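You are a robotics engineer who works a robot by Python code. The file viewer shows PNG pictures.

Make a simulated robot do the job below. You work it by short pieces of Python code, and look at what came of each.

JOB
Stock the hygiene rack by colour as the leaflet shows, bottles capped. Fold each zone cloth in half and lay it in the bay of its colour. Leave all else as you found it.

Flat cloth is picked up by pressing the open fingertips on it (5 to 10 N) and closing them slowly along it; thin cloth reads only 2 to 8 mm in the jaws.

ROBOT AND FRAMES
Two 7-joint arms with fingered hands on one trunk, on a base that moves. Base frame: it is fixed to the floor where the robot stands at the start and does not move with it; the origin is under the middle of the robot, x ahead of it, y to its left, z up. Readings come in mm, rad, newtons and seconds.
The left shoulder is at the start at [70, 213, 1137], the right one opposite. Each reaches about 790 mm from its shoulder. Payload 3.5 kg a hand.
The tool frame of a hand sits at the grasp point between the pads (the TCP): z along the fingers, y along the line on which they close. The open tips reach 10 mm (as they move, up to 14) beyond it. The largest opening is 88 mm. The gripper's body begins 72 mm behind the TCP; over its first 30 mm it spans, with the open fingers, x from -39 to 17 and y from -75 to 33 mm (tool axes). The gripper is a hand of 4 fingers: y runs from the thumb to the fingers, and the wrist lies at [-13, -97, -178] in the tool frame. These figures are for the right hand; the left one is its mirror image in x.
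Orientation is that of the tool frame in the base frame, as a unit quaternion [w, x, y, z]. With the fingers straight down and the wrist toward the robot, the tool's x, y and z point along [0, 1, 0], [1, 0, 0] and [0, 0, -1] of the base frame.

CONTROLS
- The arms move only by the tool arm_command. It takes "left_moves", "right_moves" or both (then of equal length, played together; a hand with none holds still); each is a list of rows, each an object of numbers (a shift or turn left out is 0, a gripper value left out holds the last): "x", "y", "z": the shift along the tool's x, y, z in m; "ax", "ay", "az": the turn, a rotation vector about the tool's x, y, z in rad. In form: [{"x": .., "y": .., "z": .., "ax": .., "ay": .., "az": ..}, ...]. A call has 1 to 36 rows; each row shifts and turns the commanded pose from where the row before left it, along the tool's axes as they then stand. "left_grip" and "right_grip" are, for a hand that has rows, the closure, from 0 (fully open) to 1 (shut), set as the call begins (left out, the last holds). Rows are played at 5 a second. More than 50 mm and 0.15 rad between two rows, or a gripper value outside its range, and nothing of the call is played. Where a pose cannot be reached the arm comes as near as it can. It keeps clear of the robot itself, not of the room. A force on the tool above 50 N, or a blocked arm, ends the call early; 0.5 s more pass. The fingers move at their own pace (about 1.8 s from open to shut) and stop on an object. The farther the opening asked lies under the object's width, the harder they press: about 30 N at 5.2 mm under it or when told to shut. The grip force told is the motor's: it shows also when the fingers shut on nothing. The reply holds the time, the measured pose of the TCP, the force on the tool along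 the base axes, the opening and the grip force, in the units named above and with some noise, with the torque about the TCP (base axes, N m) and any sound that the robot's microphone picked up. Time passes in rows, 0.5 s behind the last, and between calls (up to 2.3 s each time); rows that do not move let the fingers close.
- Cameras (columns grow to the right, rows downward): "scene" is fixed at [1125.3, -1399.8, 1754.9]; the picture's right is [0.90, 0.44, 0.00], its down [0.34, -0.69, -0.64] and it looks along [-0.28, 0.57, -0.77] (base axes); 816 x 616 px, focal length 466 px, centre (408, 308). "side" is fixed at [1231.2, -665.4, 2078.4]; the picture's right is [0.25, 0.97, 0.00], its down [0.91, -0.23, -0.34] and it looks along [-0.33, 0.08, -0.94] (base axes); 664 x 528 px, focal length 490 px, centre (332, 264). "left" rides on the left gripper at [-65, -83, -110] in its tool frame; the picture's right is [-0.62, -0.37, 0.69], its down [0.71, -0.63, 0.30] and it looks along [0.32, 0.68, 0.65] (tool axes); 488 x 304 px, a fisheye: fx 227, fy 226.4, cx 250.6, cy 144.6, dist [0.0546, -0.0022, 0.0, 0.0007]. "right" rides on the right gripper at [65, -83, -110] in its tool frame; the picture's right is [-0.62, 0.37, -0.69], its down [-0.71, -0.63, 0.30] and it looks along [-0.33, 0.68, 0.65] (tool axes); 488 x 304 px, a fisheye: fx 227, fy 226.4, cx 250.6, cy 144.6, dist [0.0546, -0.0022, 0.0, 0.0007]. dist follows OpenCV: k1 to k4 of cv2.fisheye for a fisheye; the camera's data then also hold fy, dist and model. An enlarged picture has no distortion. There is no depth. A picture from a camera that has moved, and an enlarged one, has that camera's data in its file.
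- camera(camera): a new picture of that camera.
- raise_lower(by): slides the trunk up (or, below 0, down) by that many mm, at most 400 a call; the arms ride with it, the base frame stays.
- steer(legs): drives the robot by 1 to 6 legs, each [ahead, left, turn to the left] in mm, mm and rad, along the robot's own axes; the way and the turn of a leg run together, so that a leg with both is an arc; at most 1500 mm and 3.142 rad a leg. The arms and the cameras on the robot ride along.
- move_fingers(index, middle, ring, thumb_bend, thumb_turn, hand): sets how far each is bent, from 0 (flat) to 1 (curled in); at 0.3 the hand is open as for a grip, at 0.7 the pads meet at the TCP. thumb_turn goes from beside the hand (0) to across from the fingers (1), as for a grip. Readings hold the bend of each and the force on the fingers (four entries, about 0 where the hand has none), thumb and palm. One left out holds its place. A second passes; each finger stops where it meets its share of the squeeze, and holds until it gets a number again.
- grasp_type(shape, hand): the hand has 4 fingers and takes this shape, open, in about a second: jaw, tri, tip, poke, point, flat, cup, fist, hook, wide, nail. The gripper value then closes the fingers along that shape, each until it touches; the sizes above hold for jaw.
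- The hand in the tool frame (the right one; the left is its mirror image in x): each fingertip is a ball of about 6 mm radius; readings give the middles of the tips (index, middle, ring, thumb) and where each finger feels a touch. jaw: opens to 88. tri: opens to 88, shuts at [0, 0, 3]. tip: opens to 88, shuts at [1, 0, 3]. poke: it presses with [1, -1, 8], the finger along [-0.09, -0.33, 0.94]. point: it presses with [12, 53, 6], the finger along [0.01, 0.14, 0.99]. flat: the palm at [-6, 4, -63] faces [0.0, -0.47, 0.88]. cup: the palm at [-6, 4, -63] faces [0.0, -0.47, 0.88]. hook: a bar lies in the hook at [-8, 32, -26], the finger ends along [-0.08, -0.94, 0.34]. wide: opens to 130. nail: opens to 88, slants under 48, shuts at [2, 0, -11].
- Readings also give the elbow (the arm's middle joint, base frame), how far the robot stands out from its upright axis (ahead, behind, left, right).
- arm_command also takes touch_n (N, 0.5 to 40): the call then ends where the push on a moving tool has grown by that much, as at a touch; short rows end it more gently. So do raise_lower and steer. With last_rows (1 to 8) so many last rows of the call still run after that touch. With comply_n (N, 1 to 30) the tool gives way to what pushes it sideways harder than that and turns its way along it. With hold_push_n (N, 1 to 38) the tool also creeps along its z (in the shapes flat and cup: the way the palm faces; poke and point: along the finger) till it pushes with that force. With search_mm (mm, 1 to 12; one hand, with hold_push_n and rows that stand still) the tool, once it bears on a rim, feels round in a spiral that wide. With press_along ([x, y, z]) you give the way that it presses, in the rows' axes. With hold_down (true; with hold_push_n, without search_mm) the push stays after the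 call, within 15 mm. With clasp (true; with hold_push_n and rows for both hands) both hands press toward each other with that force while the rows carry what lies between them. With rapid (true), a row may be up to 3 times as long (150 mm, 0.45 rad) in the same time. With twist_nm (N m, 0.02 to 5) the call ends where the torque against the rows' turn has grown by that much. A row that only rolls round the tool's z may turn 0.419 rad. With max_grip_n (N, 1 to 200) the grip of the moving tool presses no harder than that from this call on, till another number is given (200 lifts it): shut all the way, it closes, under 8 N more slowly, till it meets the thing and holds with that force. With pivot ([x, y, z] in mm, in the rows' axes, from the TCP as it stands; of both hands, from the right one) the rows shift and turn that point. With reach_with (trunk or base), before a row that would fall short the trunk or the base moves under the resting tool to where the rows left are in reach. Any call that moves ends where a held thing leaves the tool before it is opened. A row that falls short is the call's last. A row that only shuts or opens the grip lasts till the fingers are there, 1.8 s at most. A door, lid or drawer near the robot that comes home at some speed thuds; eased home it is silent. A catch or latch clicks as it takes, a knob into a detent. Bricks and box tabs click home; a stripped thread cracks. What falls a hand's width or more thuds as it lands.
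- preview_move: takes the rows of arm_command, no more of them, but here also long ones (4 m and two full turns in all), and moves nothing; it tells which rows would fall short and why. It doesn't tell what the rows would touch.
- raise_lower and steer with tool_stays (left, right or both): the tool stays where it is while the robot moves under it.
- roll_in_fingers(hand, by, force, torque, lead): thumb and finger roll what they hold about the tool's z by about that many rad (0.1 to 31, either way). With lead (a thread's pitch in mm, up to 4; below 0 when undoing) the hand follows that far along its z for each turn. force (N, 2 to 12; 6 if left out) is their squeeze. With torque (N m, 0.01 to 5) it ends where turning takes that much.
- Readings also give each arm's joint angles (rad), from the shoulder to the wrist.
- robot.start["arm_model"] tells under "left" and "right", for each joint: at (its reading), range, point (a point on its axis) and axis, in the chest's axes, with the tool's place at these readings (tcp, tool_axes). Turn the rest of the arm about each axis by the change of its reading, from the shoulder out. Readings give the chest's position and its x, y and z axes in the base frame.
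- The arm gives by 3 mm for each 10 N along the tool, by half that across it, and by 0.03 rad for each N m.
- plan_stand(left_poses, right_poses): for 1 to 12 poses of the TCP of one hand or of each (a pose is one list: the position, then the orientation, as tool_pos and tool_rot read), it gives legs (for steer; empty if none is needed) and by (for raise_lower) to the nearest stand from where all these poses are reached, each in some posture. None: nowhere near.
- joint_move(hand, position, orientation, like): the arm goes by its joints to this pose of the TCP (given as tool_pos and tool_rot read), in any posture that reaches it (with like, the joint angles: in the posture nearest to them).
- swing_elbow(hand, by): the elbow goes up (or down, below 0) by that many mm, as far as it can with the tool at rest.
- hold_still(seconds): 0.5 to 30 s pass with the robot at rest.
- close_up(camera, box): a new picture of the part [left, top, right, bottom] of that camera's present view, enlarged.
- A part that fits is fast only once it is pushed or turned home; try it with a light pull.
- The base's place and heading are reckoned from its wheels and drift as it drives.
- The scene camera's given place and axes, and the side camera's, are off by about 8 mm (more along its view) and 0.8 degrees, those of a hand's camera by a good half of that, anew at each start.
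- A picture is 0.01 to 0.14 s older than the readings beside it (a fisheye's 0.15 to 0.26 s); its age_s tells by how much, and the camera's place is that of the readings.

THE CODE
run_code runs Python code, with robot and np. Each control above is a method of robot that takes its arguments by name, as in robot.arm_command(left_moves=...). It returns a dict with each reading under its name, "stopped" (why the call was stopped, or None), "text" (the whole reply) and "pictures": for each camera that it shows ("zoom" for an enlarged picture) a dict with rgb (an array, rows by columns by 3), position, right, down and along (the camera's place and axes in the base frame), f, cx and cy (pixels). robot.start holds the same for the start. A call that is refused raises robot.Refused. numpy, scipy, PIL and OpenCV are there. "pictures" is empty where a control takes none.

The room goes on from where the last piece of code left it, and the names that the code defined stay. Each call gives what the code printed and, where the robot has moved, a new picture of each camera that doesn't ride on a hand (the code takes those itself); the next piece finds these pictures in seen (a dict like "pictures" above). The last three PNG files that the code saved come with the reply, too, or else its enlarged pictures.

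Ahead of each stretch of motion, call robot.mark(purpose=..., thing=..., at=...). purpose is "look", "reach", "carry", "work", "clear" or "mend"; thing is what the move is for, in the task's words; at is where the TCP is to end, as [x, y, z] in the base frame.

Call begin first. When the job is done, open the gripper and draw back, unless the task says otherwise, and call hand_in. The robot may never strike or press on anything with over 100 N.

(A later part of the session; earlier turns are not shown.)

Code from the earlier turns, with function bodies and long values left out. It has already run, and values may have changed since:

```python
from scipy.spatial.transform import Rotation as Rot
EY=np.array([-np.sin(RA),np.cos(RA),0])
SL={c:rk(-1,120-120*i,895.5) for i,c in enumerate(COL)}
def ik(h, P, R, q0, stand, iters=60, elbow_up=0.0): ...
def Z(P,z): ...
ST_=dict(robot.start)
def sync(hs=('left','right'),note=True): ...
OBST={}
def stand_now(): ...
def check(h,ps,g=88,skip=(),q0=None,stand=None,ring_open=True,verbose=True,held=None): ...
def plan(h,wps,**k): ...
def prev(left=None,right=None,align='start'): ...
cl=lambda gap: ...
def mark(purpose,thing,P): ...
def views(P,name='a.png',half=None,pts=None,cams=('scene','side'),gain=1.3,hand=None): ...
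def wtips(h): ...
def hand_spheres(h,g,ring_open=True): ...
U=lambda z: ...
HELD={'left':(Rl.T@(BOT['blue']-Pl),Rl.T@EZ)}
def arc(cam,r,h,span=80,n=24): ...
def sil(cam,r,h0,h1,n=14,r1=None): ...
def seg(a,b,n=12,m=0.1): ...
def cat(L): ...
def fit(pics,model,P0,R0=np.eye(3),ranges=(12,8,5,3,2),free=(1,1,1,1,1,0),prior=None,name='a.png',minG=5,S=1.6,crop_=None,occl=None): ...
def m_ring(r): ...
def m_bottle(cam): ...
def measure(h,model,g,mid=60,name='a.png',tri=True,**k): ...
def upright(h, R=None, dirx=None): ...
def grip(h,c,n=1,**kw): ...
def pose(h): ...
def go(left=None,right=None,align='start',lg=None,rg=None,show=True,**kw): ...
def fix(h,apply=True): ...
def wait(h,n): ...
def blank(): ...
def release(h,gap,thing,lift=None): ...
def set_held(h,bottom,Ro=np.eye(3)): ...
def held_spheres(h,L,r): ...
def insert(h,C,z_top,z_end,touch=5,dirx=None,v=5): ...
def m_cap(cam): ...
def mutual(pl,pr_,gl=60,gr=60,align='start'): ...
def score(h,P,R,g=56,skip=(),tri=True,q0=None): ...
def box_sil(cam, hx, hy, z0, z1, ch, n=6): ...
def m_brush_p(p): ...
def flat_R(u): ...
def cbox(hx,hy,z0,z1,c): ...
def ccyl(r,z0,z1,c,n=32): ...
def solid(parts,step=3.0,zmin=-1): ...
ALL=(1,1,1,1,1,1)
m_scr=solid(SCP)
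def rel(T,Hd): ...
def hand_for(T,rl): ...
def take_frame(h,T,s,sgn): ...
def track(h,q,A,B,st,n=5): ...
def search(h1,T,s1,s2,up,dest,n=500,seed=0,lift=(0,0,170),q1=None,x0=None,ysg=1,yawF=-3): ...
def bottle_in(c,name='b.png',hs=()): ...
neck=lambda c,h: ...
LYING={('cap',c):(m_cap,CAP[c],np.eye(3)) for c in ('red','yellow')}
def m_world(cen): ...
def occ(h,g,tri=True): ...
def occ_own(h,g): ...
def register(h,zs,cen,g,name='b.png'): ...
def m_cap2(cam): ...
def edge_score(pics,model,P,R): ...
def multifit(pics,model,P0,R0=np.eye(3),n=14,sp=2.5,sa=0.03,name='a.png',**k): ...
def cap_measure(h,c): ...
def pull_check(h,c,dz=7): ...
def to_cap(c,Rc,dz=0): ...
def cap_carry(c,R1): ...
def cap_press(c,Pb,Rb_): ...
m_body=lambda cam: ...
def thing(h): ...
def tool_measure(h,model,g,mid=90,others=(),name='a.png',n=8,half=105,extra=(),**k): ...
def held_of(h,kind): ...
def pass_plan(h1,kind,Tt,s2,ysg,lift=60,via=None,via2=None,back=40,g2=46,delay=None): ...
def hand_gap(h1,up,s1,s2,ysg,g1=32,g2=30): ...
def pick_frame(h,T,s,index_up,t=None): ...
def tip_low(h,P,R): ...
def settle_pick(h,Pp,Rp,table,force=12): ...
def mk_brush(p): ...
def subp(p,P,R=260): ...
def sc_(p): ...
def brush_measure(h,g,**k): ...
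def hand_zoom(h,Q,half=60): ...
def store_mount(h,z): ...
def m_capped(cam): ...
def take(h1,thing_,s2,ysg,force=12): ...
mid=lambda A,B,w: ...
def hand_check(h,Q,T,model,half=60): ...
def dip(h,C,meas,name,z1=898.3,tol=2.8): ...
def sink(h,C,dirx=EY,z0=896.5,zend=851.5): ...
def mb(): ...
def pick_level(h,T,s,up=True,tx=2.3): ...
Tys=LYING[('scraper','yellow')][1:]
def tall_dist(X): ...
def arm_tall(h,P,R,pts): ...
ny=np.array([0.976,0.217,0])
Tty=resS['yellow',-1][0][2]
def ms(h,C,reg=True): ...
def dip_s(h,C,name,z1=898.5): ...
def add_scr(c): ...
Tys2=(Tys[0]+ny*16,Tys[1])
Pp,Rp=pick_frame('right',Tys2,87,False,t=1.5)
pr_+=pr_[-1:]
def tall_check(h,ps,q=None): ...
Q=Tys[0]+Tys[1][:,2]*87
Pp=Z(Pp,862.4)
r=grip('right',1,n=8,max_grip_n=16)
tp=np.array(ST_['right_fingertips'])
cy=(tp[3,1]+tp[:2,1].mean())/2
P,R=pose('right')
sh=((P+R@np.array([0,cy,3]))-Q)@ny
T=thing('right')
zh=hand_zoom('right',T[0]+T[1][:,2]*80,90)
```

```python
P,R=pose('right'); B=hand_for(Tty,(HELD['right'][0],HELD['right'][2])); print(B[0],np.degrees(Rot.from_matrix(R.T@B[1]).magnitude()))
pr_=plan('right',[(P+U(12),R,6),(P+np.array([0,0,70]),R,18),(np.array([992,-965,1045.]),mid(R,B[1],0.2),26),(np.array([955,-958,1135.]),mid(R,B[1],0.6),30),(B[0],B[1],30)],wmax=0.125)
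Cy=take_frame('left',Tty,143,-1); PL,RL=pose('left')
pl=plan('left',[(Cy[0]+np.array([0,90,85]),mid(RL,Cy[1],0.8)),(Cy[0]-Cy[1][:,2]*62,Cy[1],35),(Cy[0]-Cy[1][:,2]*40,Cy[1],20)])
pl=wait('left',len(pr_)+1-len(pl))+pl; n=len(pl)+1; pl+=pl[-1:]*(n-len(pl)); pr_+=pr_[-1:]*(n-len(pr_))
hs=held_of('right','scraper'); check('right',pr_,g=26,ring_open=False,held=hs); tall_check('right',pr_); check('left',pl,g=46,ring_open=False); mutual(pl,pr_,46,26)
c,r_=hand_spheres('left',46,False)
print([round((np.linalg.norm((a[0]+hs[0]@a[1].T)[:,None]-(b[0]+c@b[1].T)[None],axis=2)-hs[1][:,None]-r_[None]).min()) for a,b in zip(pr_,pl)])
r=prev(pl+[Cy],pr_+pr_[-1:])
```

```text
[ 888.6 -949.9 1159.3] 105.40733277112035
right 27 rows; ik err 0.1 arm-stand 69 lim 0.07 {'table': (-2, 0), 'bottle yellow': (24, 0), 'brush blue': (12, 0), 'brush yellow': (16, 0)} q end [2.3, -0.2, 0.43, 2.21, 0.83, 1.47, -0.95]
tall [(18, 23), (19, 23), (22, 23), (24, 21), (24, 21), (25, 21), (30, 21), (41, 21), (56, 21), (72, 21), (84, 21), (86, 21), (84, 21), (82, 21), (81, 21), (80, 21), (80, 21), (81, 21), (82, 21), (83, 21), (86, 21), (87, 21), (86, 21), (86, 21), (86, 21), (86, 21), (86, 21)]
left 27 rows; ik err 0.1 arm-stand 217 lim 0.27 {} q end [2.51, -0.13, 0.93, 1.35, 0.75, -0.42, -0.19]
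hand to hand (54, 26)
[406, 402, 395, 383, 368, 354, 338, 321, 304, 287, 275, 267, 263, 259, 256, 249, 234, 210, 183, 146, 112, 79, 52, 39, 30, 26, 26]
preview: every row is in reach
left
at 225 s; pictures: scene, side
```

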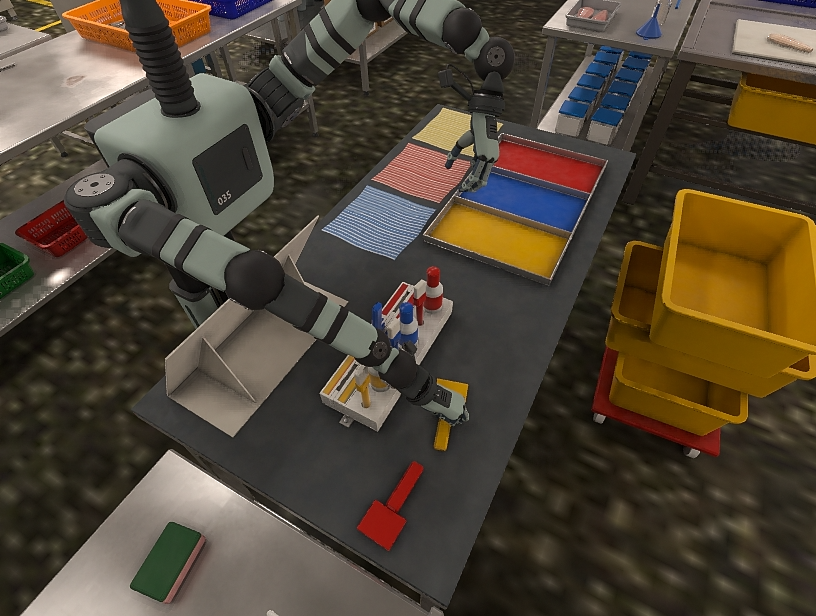

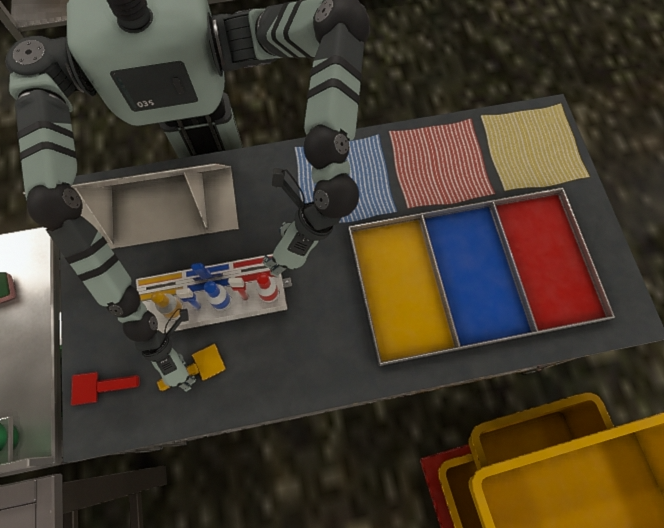

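```python
mark('carry','yellow scraper',B[0]); k=4
r=go(right=pr_[:k]); ok=r['stopped'] is None
if ok:
    T0=thing('right'); b,Ro=tool_measure('right',m_scr,26,mid=80); d_=(b+Ro[:,2]*87)-(T0[0]+T0[1][:,2]*87); print('shift at grip',d_,ST_['right_finger forces'])
    ok=d_[2]>-2.5 and abs(Ro[2,2]-T0[1][2,2])<0.07
if ok:
    r=go(pl[k:],pr_[k:])
    if r['stopped'] is None:
        fix('left'); tool_measure('right',m_scr,26,mid=80,others=[('left',46)])
        T=thing('right'); zh=hand_check('left',T[0]+T[1][:,2]*130,T,m_scr,70)
```

```text
t 226.5 stopped: None {}
   right at [ 997.9 -968.   891.2] off [-0.1  1.6  0.9] 0.18 deg F [-0.5, 0.2, -0.9] gap 18.9 ff [6.8, 7.2, 0.1, 0.0, 14.0, 0.0] elbow [  699.  -1073.4  1271.9] q [1.662, 0.03, 0.414, 1.014, 0.157, -0.026, -0.447]
[(np.float64(44.7), [977.3, -883.8, 886.5]), (np.float64(44.7), [977.3, -883.8, 886.4]), (np.float64(44.6), [977.3, -883.8, 886.4]), (np.float64(44.6), [977.3, -883.8, 886.4])]
fit [ 977.3 -883.8  886.4] axis [0.218, -0.9759, 0.009] n [82, 103] inl 0.88 sd [0.1, 0.06, 0.18, 0.29, 0.83, 0.09]
   vs expected [-0.4  0.2 -0.8] turned deg [-0.4  0.8  0.1] x [0.976, 0.218, -0.009]
shift at grip [-0.2  0.3 -0.4] [6.8, 7.2, 0.1, 0.0, 14.0, 0.0]
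t 228.0 stopped: stopped in row 6 (right hand): the held thing left the tool; the commanded pose is now the measured one {'stopped in row 6 (right hand)': 'the held thing left the tool; the commanded pose is now the measured one'}
   left at [ 880.7 -681.2 1234.2] off [ -4.9 270.5 -24.8] 35.28 deg F [0.1, -0.1, -0.2] gap 46.6 ff [0.0, 0.0, 0.0, 0.0, 0.0, 0.0] elbow [ 616.7 -494.4 1455. ] q [2.442, 0.592, 0.644, 1.381, 0.576, -1.03, -0.745]
   right at [ 995.8 -967.4  967.5] off [ 107.   -18.2 -191.7] 100.77 deg F [0.4, -0.1, -0.4] gap 0.0 ff [0.0, 0.0, 0.0, 0.0, 0.1, 0.0] elbow [  689.  -1081.3  1337.5] q [1.883, 0.065, 0.454, 1.237, 0.241, 0.014, -0.482]
at 228 s; pictures: scene, side, v.png, a.png
```

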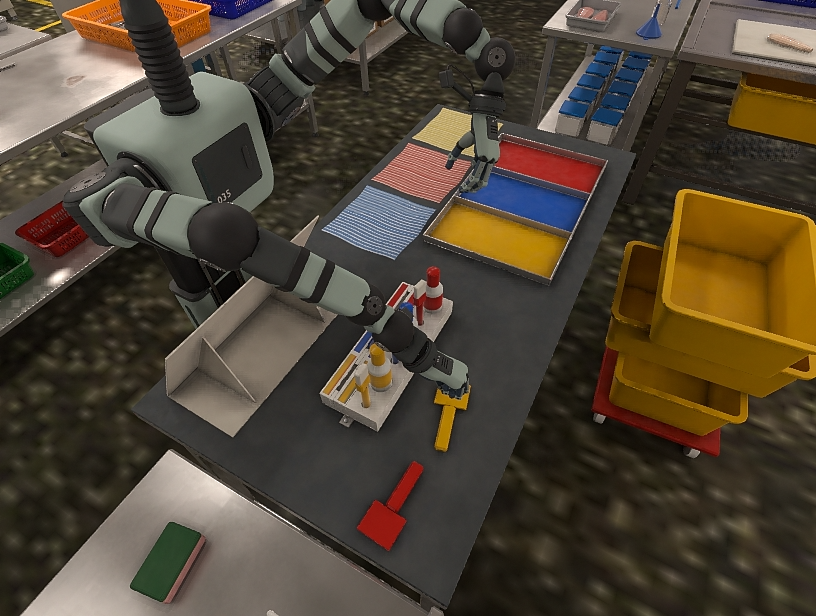

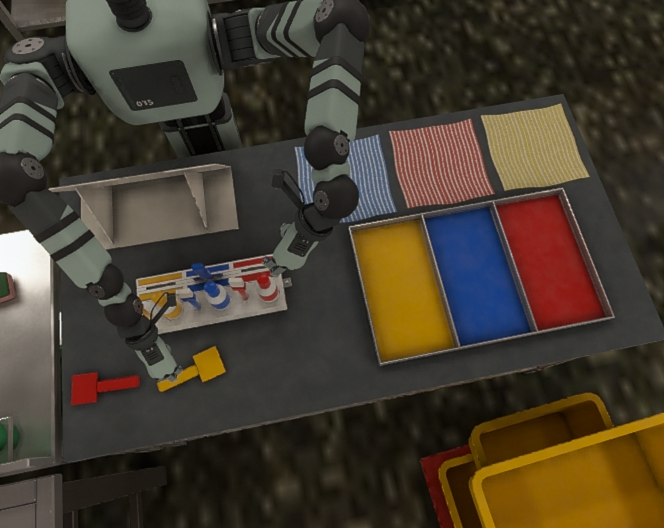

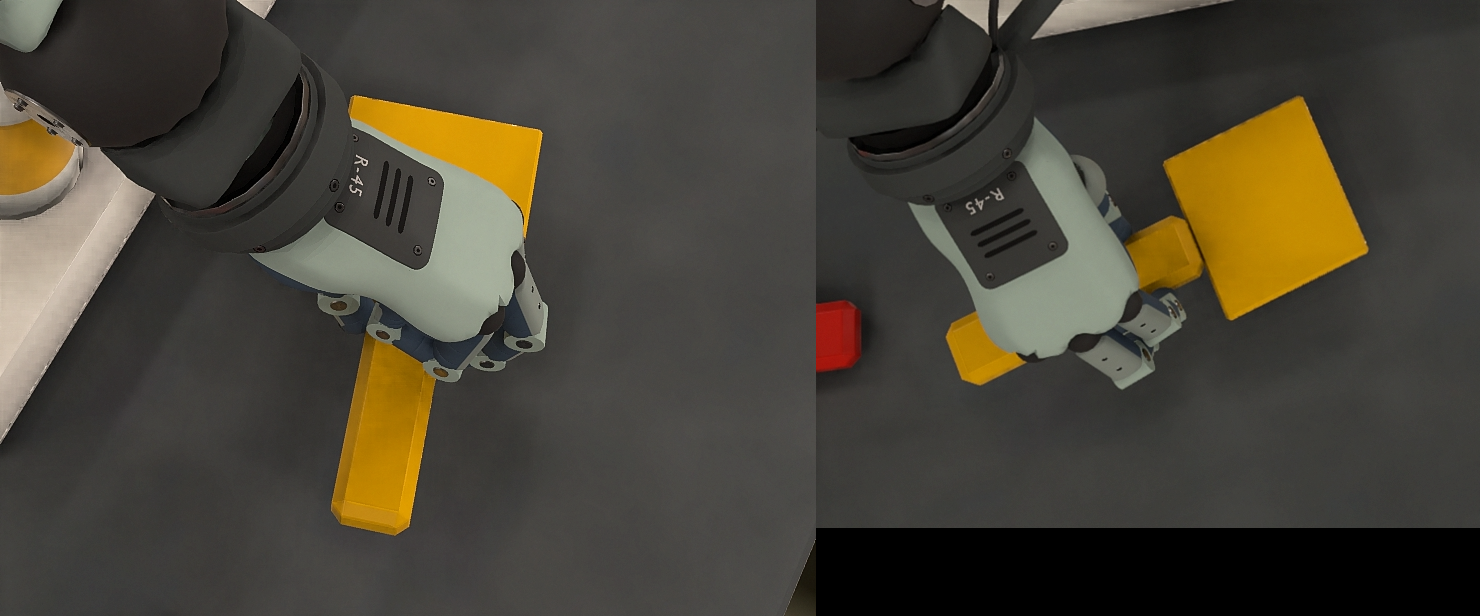

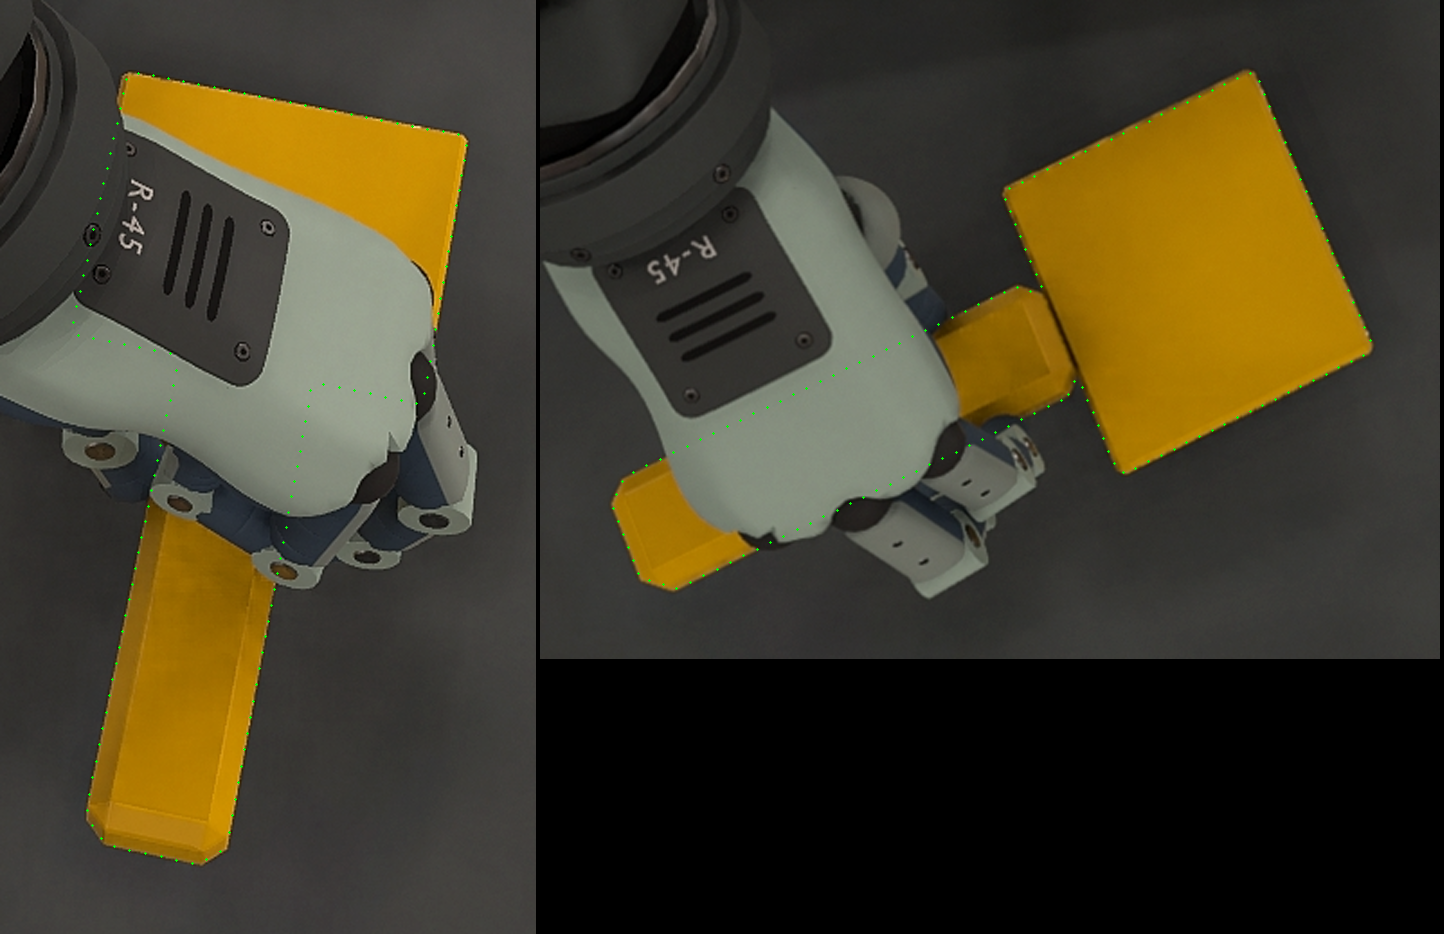

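```python
print(r.get('heard'),r['text'][:600])
V=views(np.array([997,-968,858.]),name='v.png',half=110); o=occ('right',4)
Pb,Rb_=multifit(list(V.values()),m_scr,np.array([981,-884,858.7]),flat_R([0.216,-0.976,0]),n=14,sp=4,sa=0.04,free=ALL,occl=o,prior=[10,10,2,1,1,10],ranges=(20,12,8,5,3,2),S=1.8)
print(Pb,np.round(Rb_,3).tolist())
```

```text
None time: 228.0
left_tool_pos: [875.1, -685.2, 1232.6]
left_tool_rot: [-0.008, 0.843, 0.462, -0.276]
left_ft_force: [0.1, -0.1, -0.2]
left_ft_torque: [-0.02, 0.03, 0.03]
left_finger_gap: 46.6
left_grip_force: 0.1
left_shape: tri
left_bend: [0.49, 0.5, 0.95, 0.49, 1.0]
left_finger forces: [0.0, 0.0, 0.0, 0.0, 0.0, 0.0]
left_fingertips: [[-8.2, 28.9, 4.2], [8.2, 28.8, 2.9], [20.9, -5.6, -46.6], [-0.3, -29.9, 2.1]]
left_joint angles: [2.442, 0.592, 0.644, 1.381, 0.576, -1.03, -0.745]
left_elbow: [611.3, -495.2, 1454.8]
right_tool_pos: [988.6, -971.3, 966.3]
right_tool_rot: [0.025, 0.613, 0.789, 0.0]

[(np.float64(52.8), [983.4, -884.6, 859.3]), (np.float64(52.8), [983.4, -884.6, 859.4]), (np.float64(52.8), [983.4, -884.6, 859.4]), (np.float64(52.8), [983.4, -884.6, 859.4])]
fit [ 983.4 -884.6  859.4] axis [0.191, -0.9816, -0.0029] n [104, 129] inl 0.92 sd [0.11, 0.07, 0.37, 0.39, 0.76, 0.1]
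[ 983.4 -884.6  859.4] [[0.981, 0.025, 0.191], [0.191, 0.002, -0.982], [-0.025, 1.0, -0.003]]
at 228 s; pictures: v.png, a.png
```

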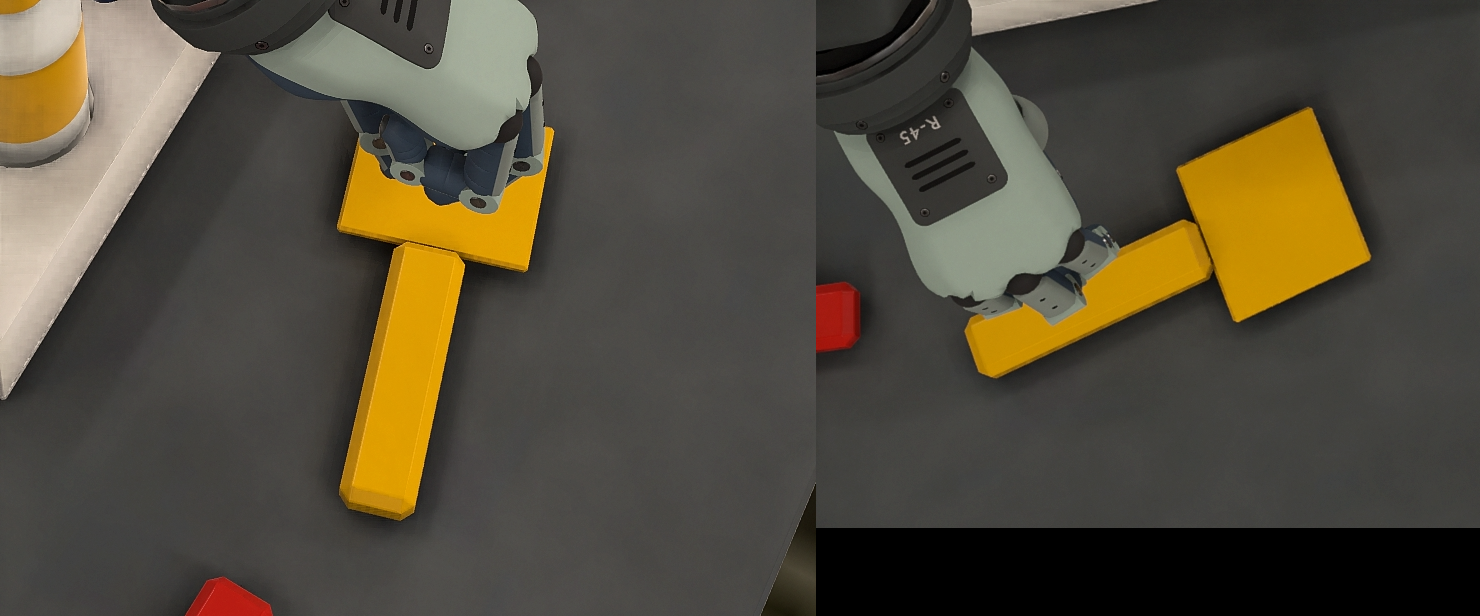

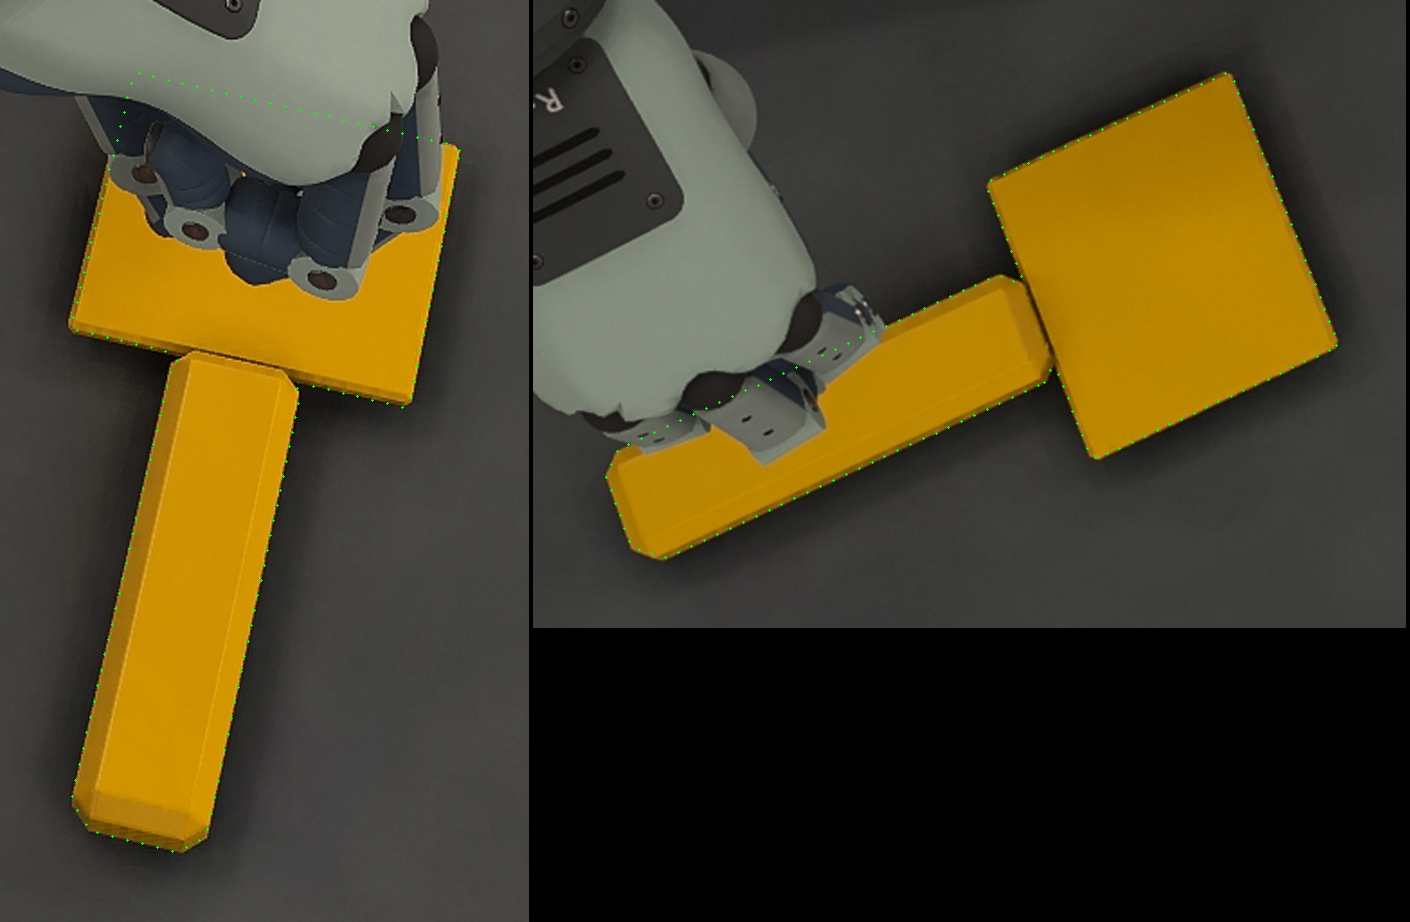

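```python
sync(); Tys=(Z(Pb,858.8),flat_R([0.191,-0.9816,0])); LYING[('scraper','yellow')]=(m_scr,*Tys); ny=np.array([0.9816,0.191,0]); Q=Tys[0]+Tys[1][:,2]*86
Pp,Rp=pick_level('right',(Tys[0]+ny*3,Tys[1]),86,up=False); print(Pp)
pr_=plan('right',[(Pp+U(55),Rp,20),(Pp+U(22),Rp,14)]); pr_+=pr_[-1:]
check('right',pr_,g=46,ring_open=False); tall_check('right',pr_+[(Pp,Rp)]); r=prev(right=pr_+[(Pp,Rp)]); assert r['text'].startswith('every row')
mark('mend','yellow scraper',Pp); go(right=pr_,rg=cl(48))
fix('right',apply=False); zh=hand_check('right',Q,Tys,m_scr,70); print(wtips('right'),(wtips('right')-Q)@ny)
```

```text
[1003.6 -968.   861.8]
right 8 rows; ik err 0.1 arm-stand 94 lim 0.43 {'table': (24, 6), 'bottle yellow': (28, 6), 'brush blue': (12, 2), 'brush yellow': (21, 6)} q end [1.61, 0.03, 0.44, 0.98, 0.19, 0.04, -0.47]
tall [(35, 21), (28, 21), (24, 21), (26, 21), (26, 21), (24, 23), (23, 23), (23, 23), (16, 23)]
preview: every row is in reach
right 
t 230.0 stopped: None {}
   right at [1003.7 -967.9  884.3] off [0.3 0.4 1.3] 0.20 deg F [0.2, -0.4, 0.6] gap 47.0 ff [0.0, 0.1, 0.1, 0.0, 0.0, 0.0] elbow [  698.6 -1070.8  1264.2] q [1.641, 0.024, 0.435, 1.004, 0.187, 0.038, -0.456]
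right plate [('side', 0.96), ('scene', 0.93)] seen-expected [1.2 0.2 1.4] total bias [-0.2  0.9  2.7]
[[1032.6 -955.6  881.3]
 [1033.9 -969.   883.2]
 [ 999.6 -990.   930.1]
 [ 973.3 -974.1  879.8]] [ 34.7  33.4  -4.3 -27. ]
at 230 s; pictures: scene, side, b.png
```

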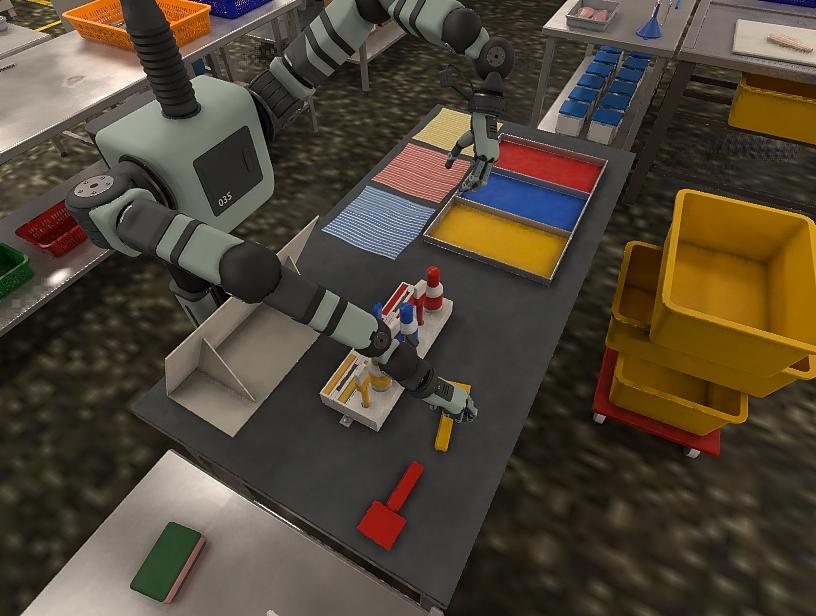

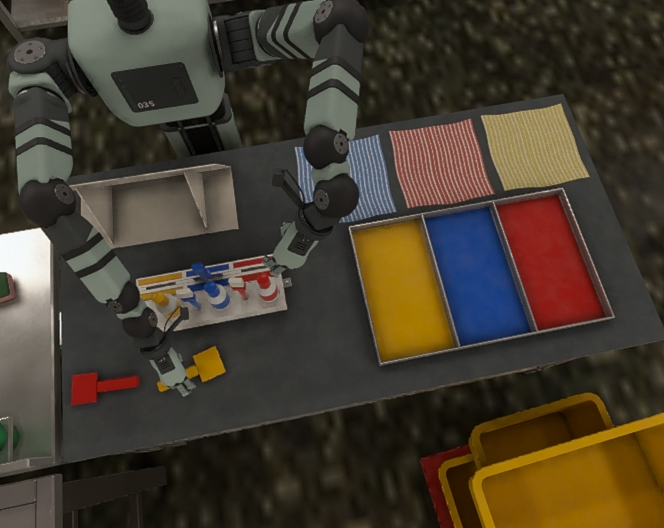

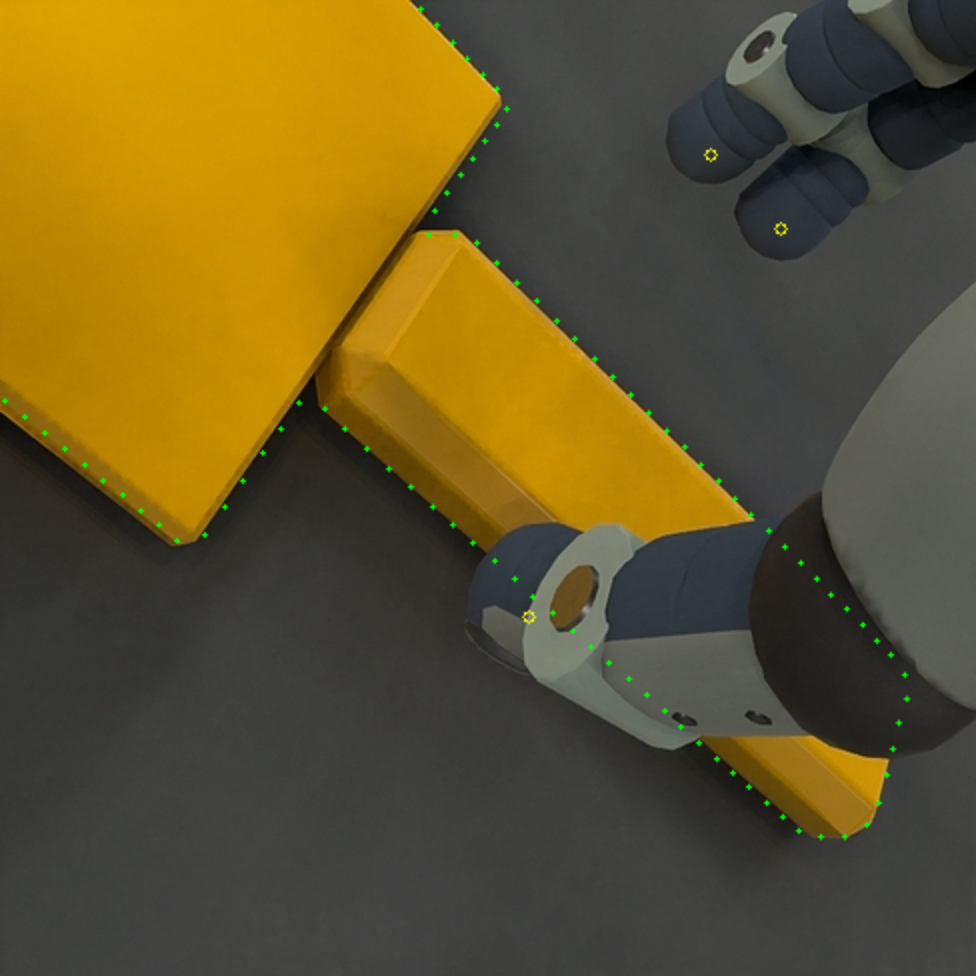

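```python
Pp,Rp=pick_level('right',(Tys[0]+ny*3,Tys[1]),86,up=False,tx=1.0)
r=go(right=plan('right',[(Pp+U(4),Rp,5),(Pp+U(-4),Rp,2)],w=1),touch_n=2.5); print(wtips('right')[:,2],r.get('right_touch'))
r=grip('right',1,n=7,max_grip_n=16); print(wtips('right')[:,2],ST_['right_bend'],ST_['right_grip_force'])
tp=np.array(ST_['right_fingertips']); cy=(tp[3,1]+tp[:2,1].mean())/2; P,R=pose('right')
sh=((P+R@np.array([0,cy,3]))-Q)@ny; print('pushed',sh)
set_held('right',Tys[0]+ny*sh,Tys[1]); LYING.pop(('scraper','yellow'))
T=thing('right'); zh=hand_zoom('right',T[0]+T[1][:,2]*80,90); tool_measure('right',m_scr,26,mid=80,extra=[zh])
```

```text
t 232.3 stopped: stopped in row 9 (right hand): the force on the tool changed by as much as was asked; the commanded pose now lies on the row's line, as far along as the tool got {'stopped in row 9 (right hand)': "the force on the tool changed by as much as was asked; the commanded pose now lies on the row's line, as far along as the tool got"}
   right at [1003.1 -967.6  861.4] off [-0.6  0.4  3.6] 0.43 deg F [-0.2, 0.1, -0.1] gap 47.5 ff [0.0, 0.0, 0.0, 0.0, 0.5, 0.0] elbow [  698.7 -1060.9  1236.7] q [1.562, -0.002, 0.426, 0.899, 0.185, -0.003, -0.452]
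[857.8 859.6 907.3 857.6] [None, None, None, [3.2, -34.9, 8.5]]
t 235.4 stopped: None {}
   right at [1003.2 -967.7  861.5] off [ 0.2 -0.2  0.3] 0.11 deg F [-0.3, -0.4, 1.1] gap 17.3 ff [7.6, 7.8, 0.1, 0.1, 16.0, 0.1] elbow [  698.7 -1060.9  1236.7] q [1.562, 0.0, 0.426, 0.899, 0.185, -0.002, -0.452]
   tips [[6.3, 12.9, 2.8], [-6.3, 13.3, 3.1], [-20.7, -4.6, -53.6], [-0.1, -19.7, 1.4]] touch [[7.0, 8.2, 3.0], [-6.8, 10.2, 2.8], None, [0.3, -17.1, 3.5]]
[859.  858.7 915.  859.7] [0.64, 0.64, 1.0, 0.57, 1.0] 15.9
pushed 0.2806072510974972
[(np.float64(56.8), [985.5, -884.4, 858.5]), (np.float64(56.8), [985.5, -884.4, 858.5]), (np.float64(56.8), [985.5, -884.4, 858.5]), (np.float64(56.8), [985.5, -884.4, 858.5])]
fit [ 985.5 -884.4  858.5] axis [0.1811, -0.9835, 0.0037] n [85, 107, 41] inl 0.89 sd [0.11, 0.06, 0.15, 0.23, 0.36, 0.1]
   vs expected [ 1.8  0.2 -0.3] turned deg [-0.1 -0.3 -0.6] x [0.983, 0.181, 0.005]
at 235 s; pictures: scene, side, v.png
```

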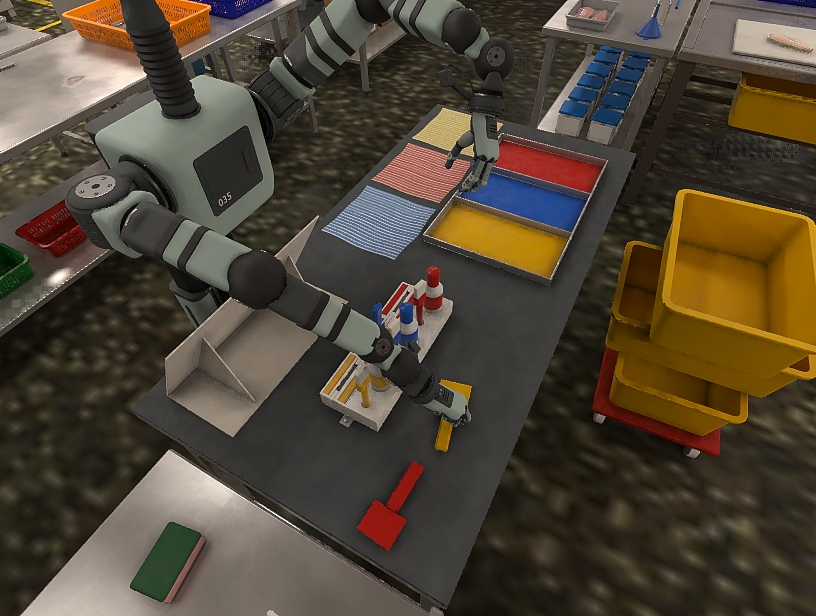

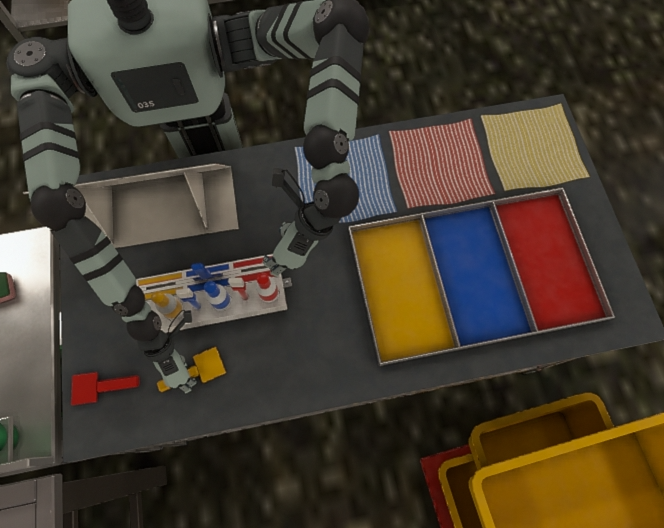

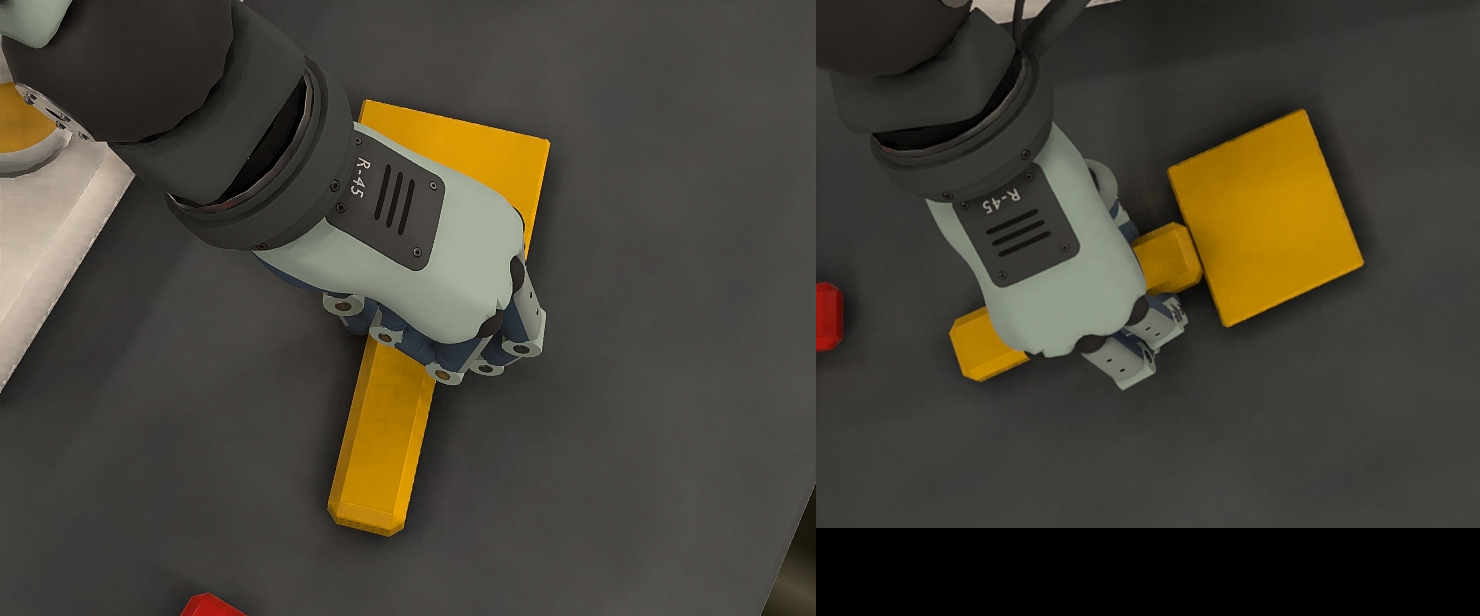

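```python
P,R=pose('right'); B=hand_for(Tty,(HELD['right'][0],HELD['right'][2]))
pr_=plan('right',[(P+U(12),R,6),(P+np.array([2,0,45]),mid(R,B[1],0.03),11),(np.array([1003,-967,1000.]),mid(R,B[1],0.22),16)],wmax=0.1)
hs=held_of('right','scraper'); check('right',pr_,g=26,ring_open=False,held=hs); tall_check('right',pr_); r=prev(right=pr_); assert r['text'].startswith('every row')
mark('carry','yellow scraper',B[0]); r=go(right=pr_); print(ST_['right_fingertips'],r.get('right_touch'))
if r['stopped'] is None:
    T0=thing('right'); zh=hand_zoom('right',T0[0]+T0[1][:,2]*80,90); b,Ro=tool_measure('right',m_scr,26,mid=80,extra=[zh]); print('shift at grip',((b+Ro[:,2]*86)-(T0[0]+T0[1][:,2]*86))@pose('right')[1])
```

```text
right 13 rows; ik err 0.1 arm-stand 77 lim 0.39 {'table': (-3, 0), 'bottle yellow': (20, 0), 'brush blue': (8, 7), 'brush yellow': (18, 0)} q end [1.99, -0.01, 0.41, 1.35, 0.29, 0.17, -0.51]
tall [(20, 23), (21, 23), (23, 23), (26, 23), (28, 21), (27, 21), (24, 21), (21, 21), (21, 21), (25, 21), (32, 21), (38, 21), (40, 21)]
preview: every row is in reach
right 
t 238.4 stopped: None {}
   right at [1003.3 -967.1 1000.1] off [ 0.9 -0.3  0.2] 0.19 deg F [0.0, -0.3, -1.7] gap 17.8 ff [7.6, 7.5, 0.0, 0.1, 15.1, 0.0] elbow [  681.3 -1056.9  1364.1] q [1.998, -0.019, 0.393, 1.346, 0.283, 0.159, -0.494]
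[[6.3, 12.9, 2.8], [-6.3, 13.3, 3.1], [-21.1, -3.8, -55.0], [-0.1, -19.7, 1.4]] [[6.7, 8.8, 2.8], [-6.7, 10.3, 3.2], None, [-0.6, -16.2, 2.7]]
[(np.float64(52.7), [976.5, -889.2, 979.7]), (np.float64(52.7), [976.5, -889.2, 979.8]), (np.float64(52.6), [976.5, -889.2, 979.8]), (np.float64(52.6), [976.5, -889.2, 979.8])]
fit [ 976.5 -889.2  979.8] axis [0.2998, -0.9326, 0.2007] n [50, 94, 47] inl 0.94 sd [0.09, 0.07, 0.17, 0.29, 0.28, 0.11]
   vs expected [-1.2 -0.1  2.4] turned deg [1.6 1.1 0.9] x [0.94, 0.325, 0.106]
shift at grip [-0.2  0.2  0.4]
at 238 s; pictures: scene, side, v.png
```

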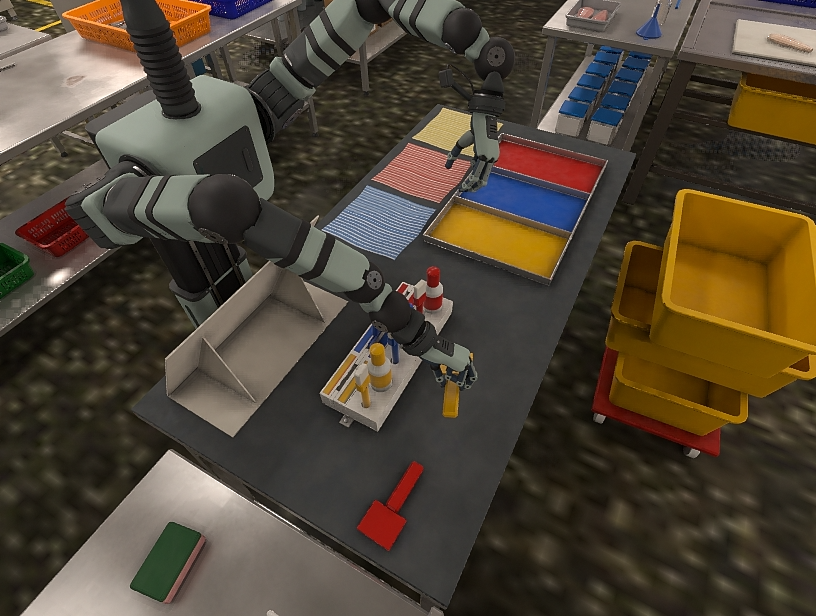

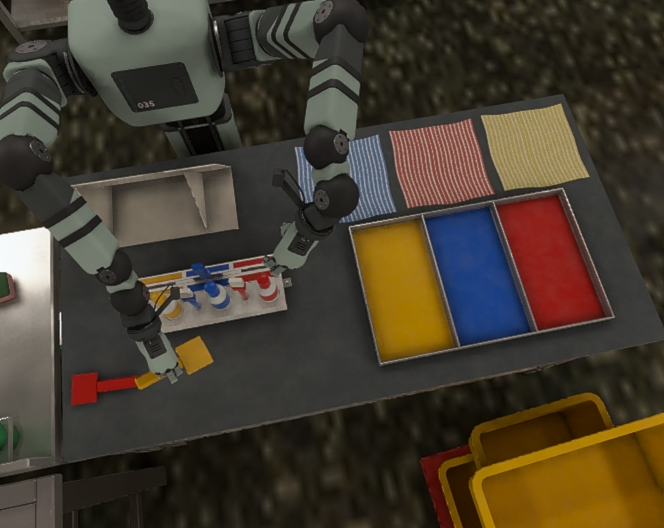

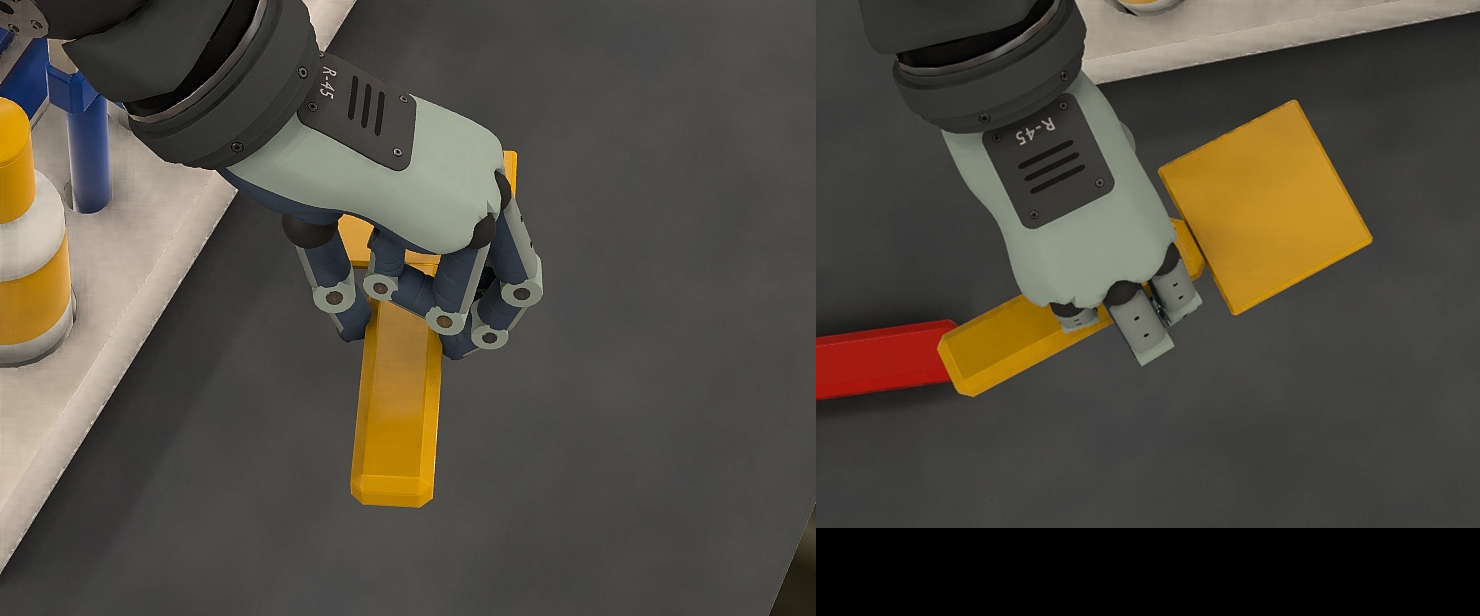

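```python
P,R=pose('right'); B=hand_for(Tty,(HELD['right'][0],HELD['right'][2]))
pr_=plan('right',[(np.array([985,-962,1075.]),mid(R,B[1],0.28),18),(np.array([945,-957,1140.]),mid(R,B[1],0.62),22),(B[0],B[1],22)],wmax=0.11)
Cy=take_frame('left',Tty,143,-1); PL,RL=pose('left')
pl=plan('left',[(Cy[0]+np.array([0,90,85]),mid(RL,Cy[1],0.8)),(Cy[0]-Cy[1][:,2]*62,Cy[1],35),(Cy[0]-Cy[1][:,2]*40,Cy[1],20)])
pl=wait('left',len(pr_)+2-len(pl))+pl; n=len(pl)+1; pl+=pl[-1:]*(n-len(pl)); pr_+=pr_[-1:]*(n-len(pr_))
hs=held_of('right','scraper'); check('right',pr_,g=26,ring_open=False,held=hs); tall_check('right',pr_); check('left',pl,g=46,ring_open=False); mutual(pl,pr_,46,26)
c,r_=hand_spheres('left',46,False)
print([round((np.linalg.norm((a[0]+hs[0]@a[1].T)[:,None]-(b[0]+c@b[1].T)[None],axis=2)-hs[1][:,None]-r_[None]).min()) for a,b in zip(pr_,pl)])
r=prev(pl+[Cy],pr_+pr_[-1:]); assert r['text'].startswith('every row')
r=go(pl,pr_)
if r['stopped'] is None:
    fix('left'); T0=thing('right'); zh=hand_zoom('right',T0[0]+T0[1][:,2]*80,90); tool_measure('right',m_scr,26,mid=80,others=[('left',46)],extra=[zh],name='c.png')
    T=thing('right'); zh=hand_check('left',T[0]+T[1][:,2]*130,T,m_scr,70)
```

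```text
right 21 rows; ik err 0.1 arm-stand 65 lim 0.06 {'brush blue': (33, 0)} q end [2.22, -0.14, 0.47, 2.19, 0.97, 1.57, -0.94]
tall [(41, 21), (44, 21), (50, 21), (57, 21), (63, 21), (65, 21), (65, 21), (65, 21), (66, 21), (68, 21), (71, 21), (74, 21), (77, 21), (77, 21), (77, 21), (76, 21), (76, 21), (76, 21), (76, 21), (76, 21), (76, 21)]
left 21 rows; ik err 0.1 arm-stand 215 lim 0.27 {} q end [2.52, -0.13, 0.93, 1.35, 0.76, -0.42, -0.19]
hand to hand (51, 19)
[308, 300, 289, 279, 270, 264, 260, 257, 255, 247, 225, 201, 164, 129, 98, 69, 50, 39, 30, 26, 26]
preview: every row is in reach
left 
t 243.4 stopped: None {}
   left at [ 887.1 -951.7 1259.3] off [-1.  -0.2  0.8] 0.18 deg F [-0.2, 0.8, -0.1] gap 46.6 ff [0.1, 0.0, 0.0, 0.0, 0.0, 0.1] elbow [ 601.3 -703.7 1495.8] q [2.536, -0.122, 0.918, 1.367, 0.735, -0.417, -0.175]
   right at [ 889.4 -950.  1158. ] off [ 0.3 -0.9  0.8] 0.27 deg F [0.3, 0.3, 0.2] gap 16.1 ff [8.0, 7.8, 0.1, 0.0, 15.8, 0.0] elbow [ 634.6 -992.3 1436.1] q [2.304, -0.232, 0.361, 2.21, 0.668, 1.548, -1.07]
left plate [('side', 0.95), ('scene', 0.92)] seen-expected [-0.1 -0.3  0.4] total bias [-1.3  0.4  1.8]
[(np.float64(56.0), [896.9, -954.8, 1071.1]), (np.float64(56.0), [896.9, -954.8, 1071.1]), (np.float64(56.0), [896.9, -954.8, 1071.1]), (np.float64(56.0), [896.9, -954.8, 1071.1])]
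fit [ 896.9 -954.8 1071. ] axis [-0.0598, 0.0143, 0.9981] n [85, 23, 53] inl 0.75 sd [0.13, 0.12, 0.12, 0.17, 0.15, 0.35]
   vs expected [ 2.4  0.3 -2.4] turned deg [ 0.6 -1.4  0.1] x [0.332, 0.943, 0.006]
at 243 s; pictures: scene, side, v.png, c.png, b.png
```

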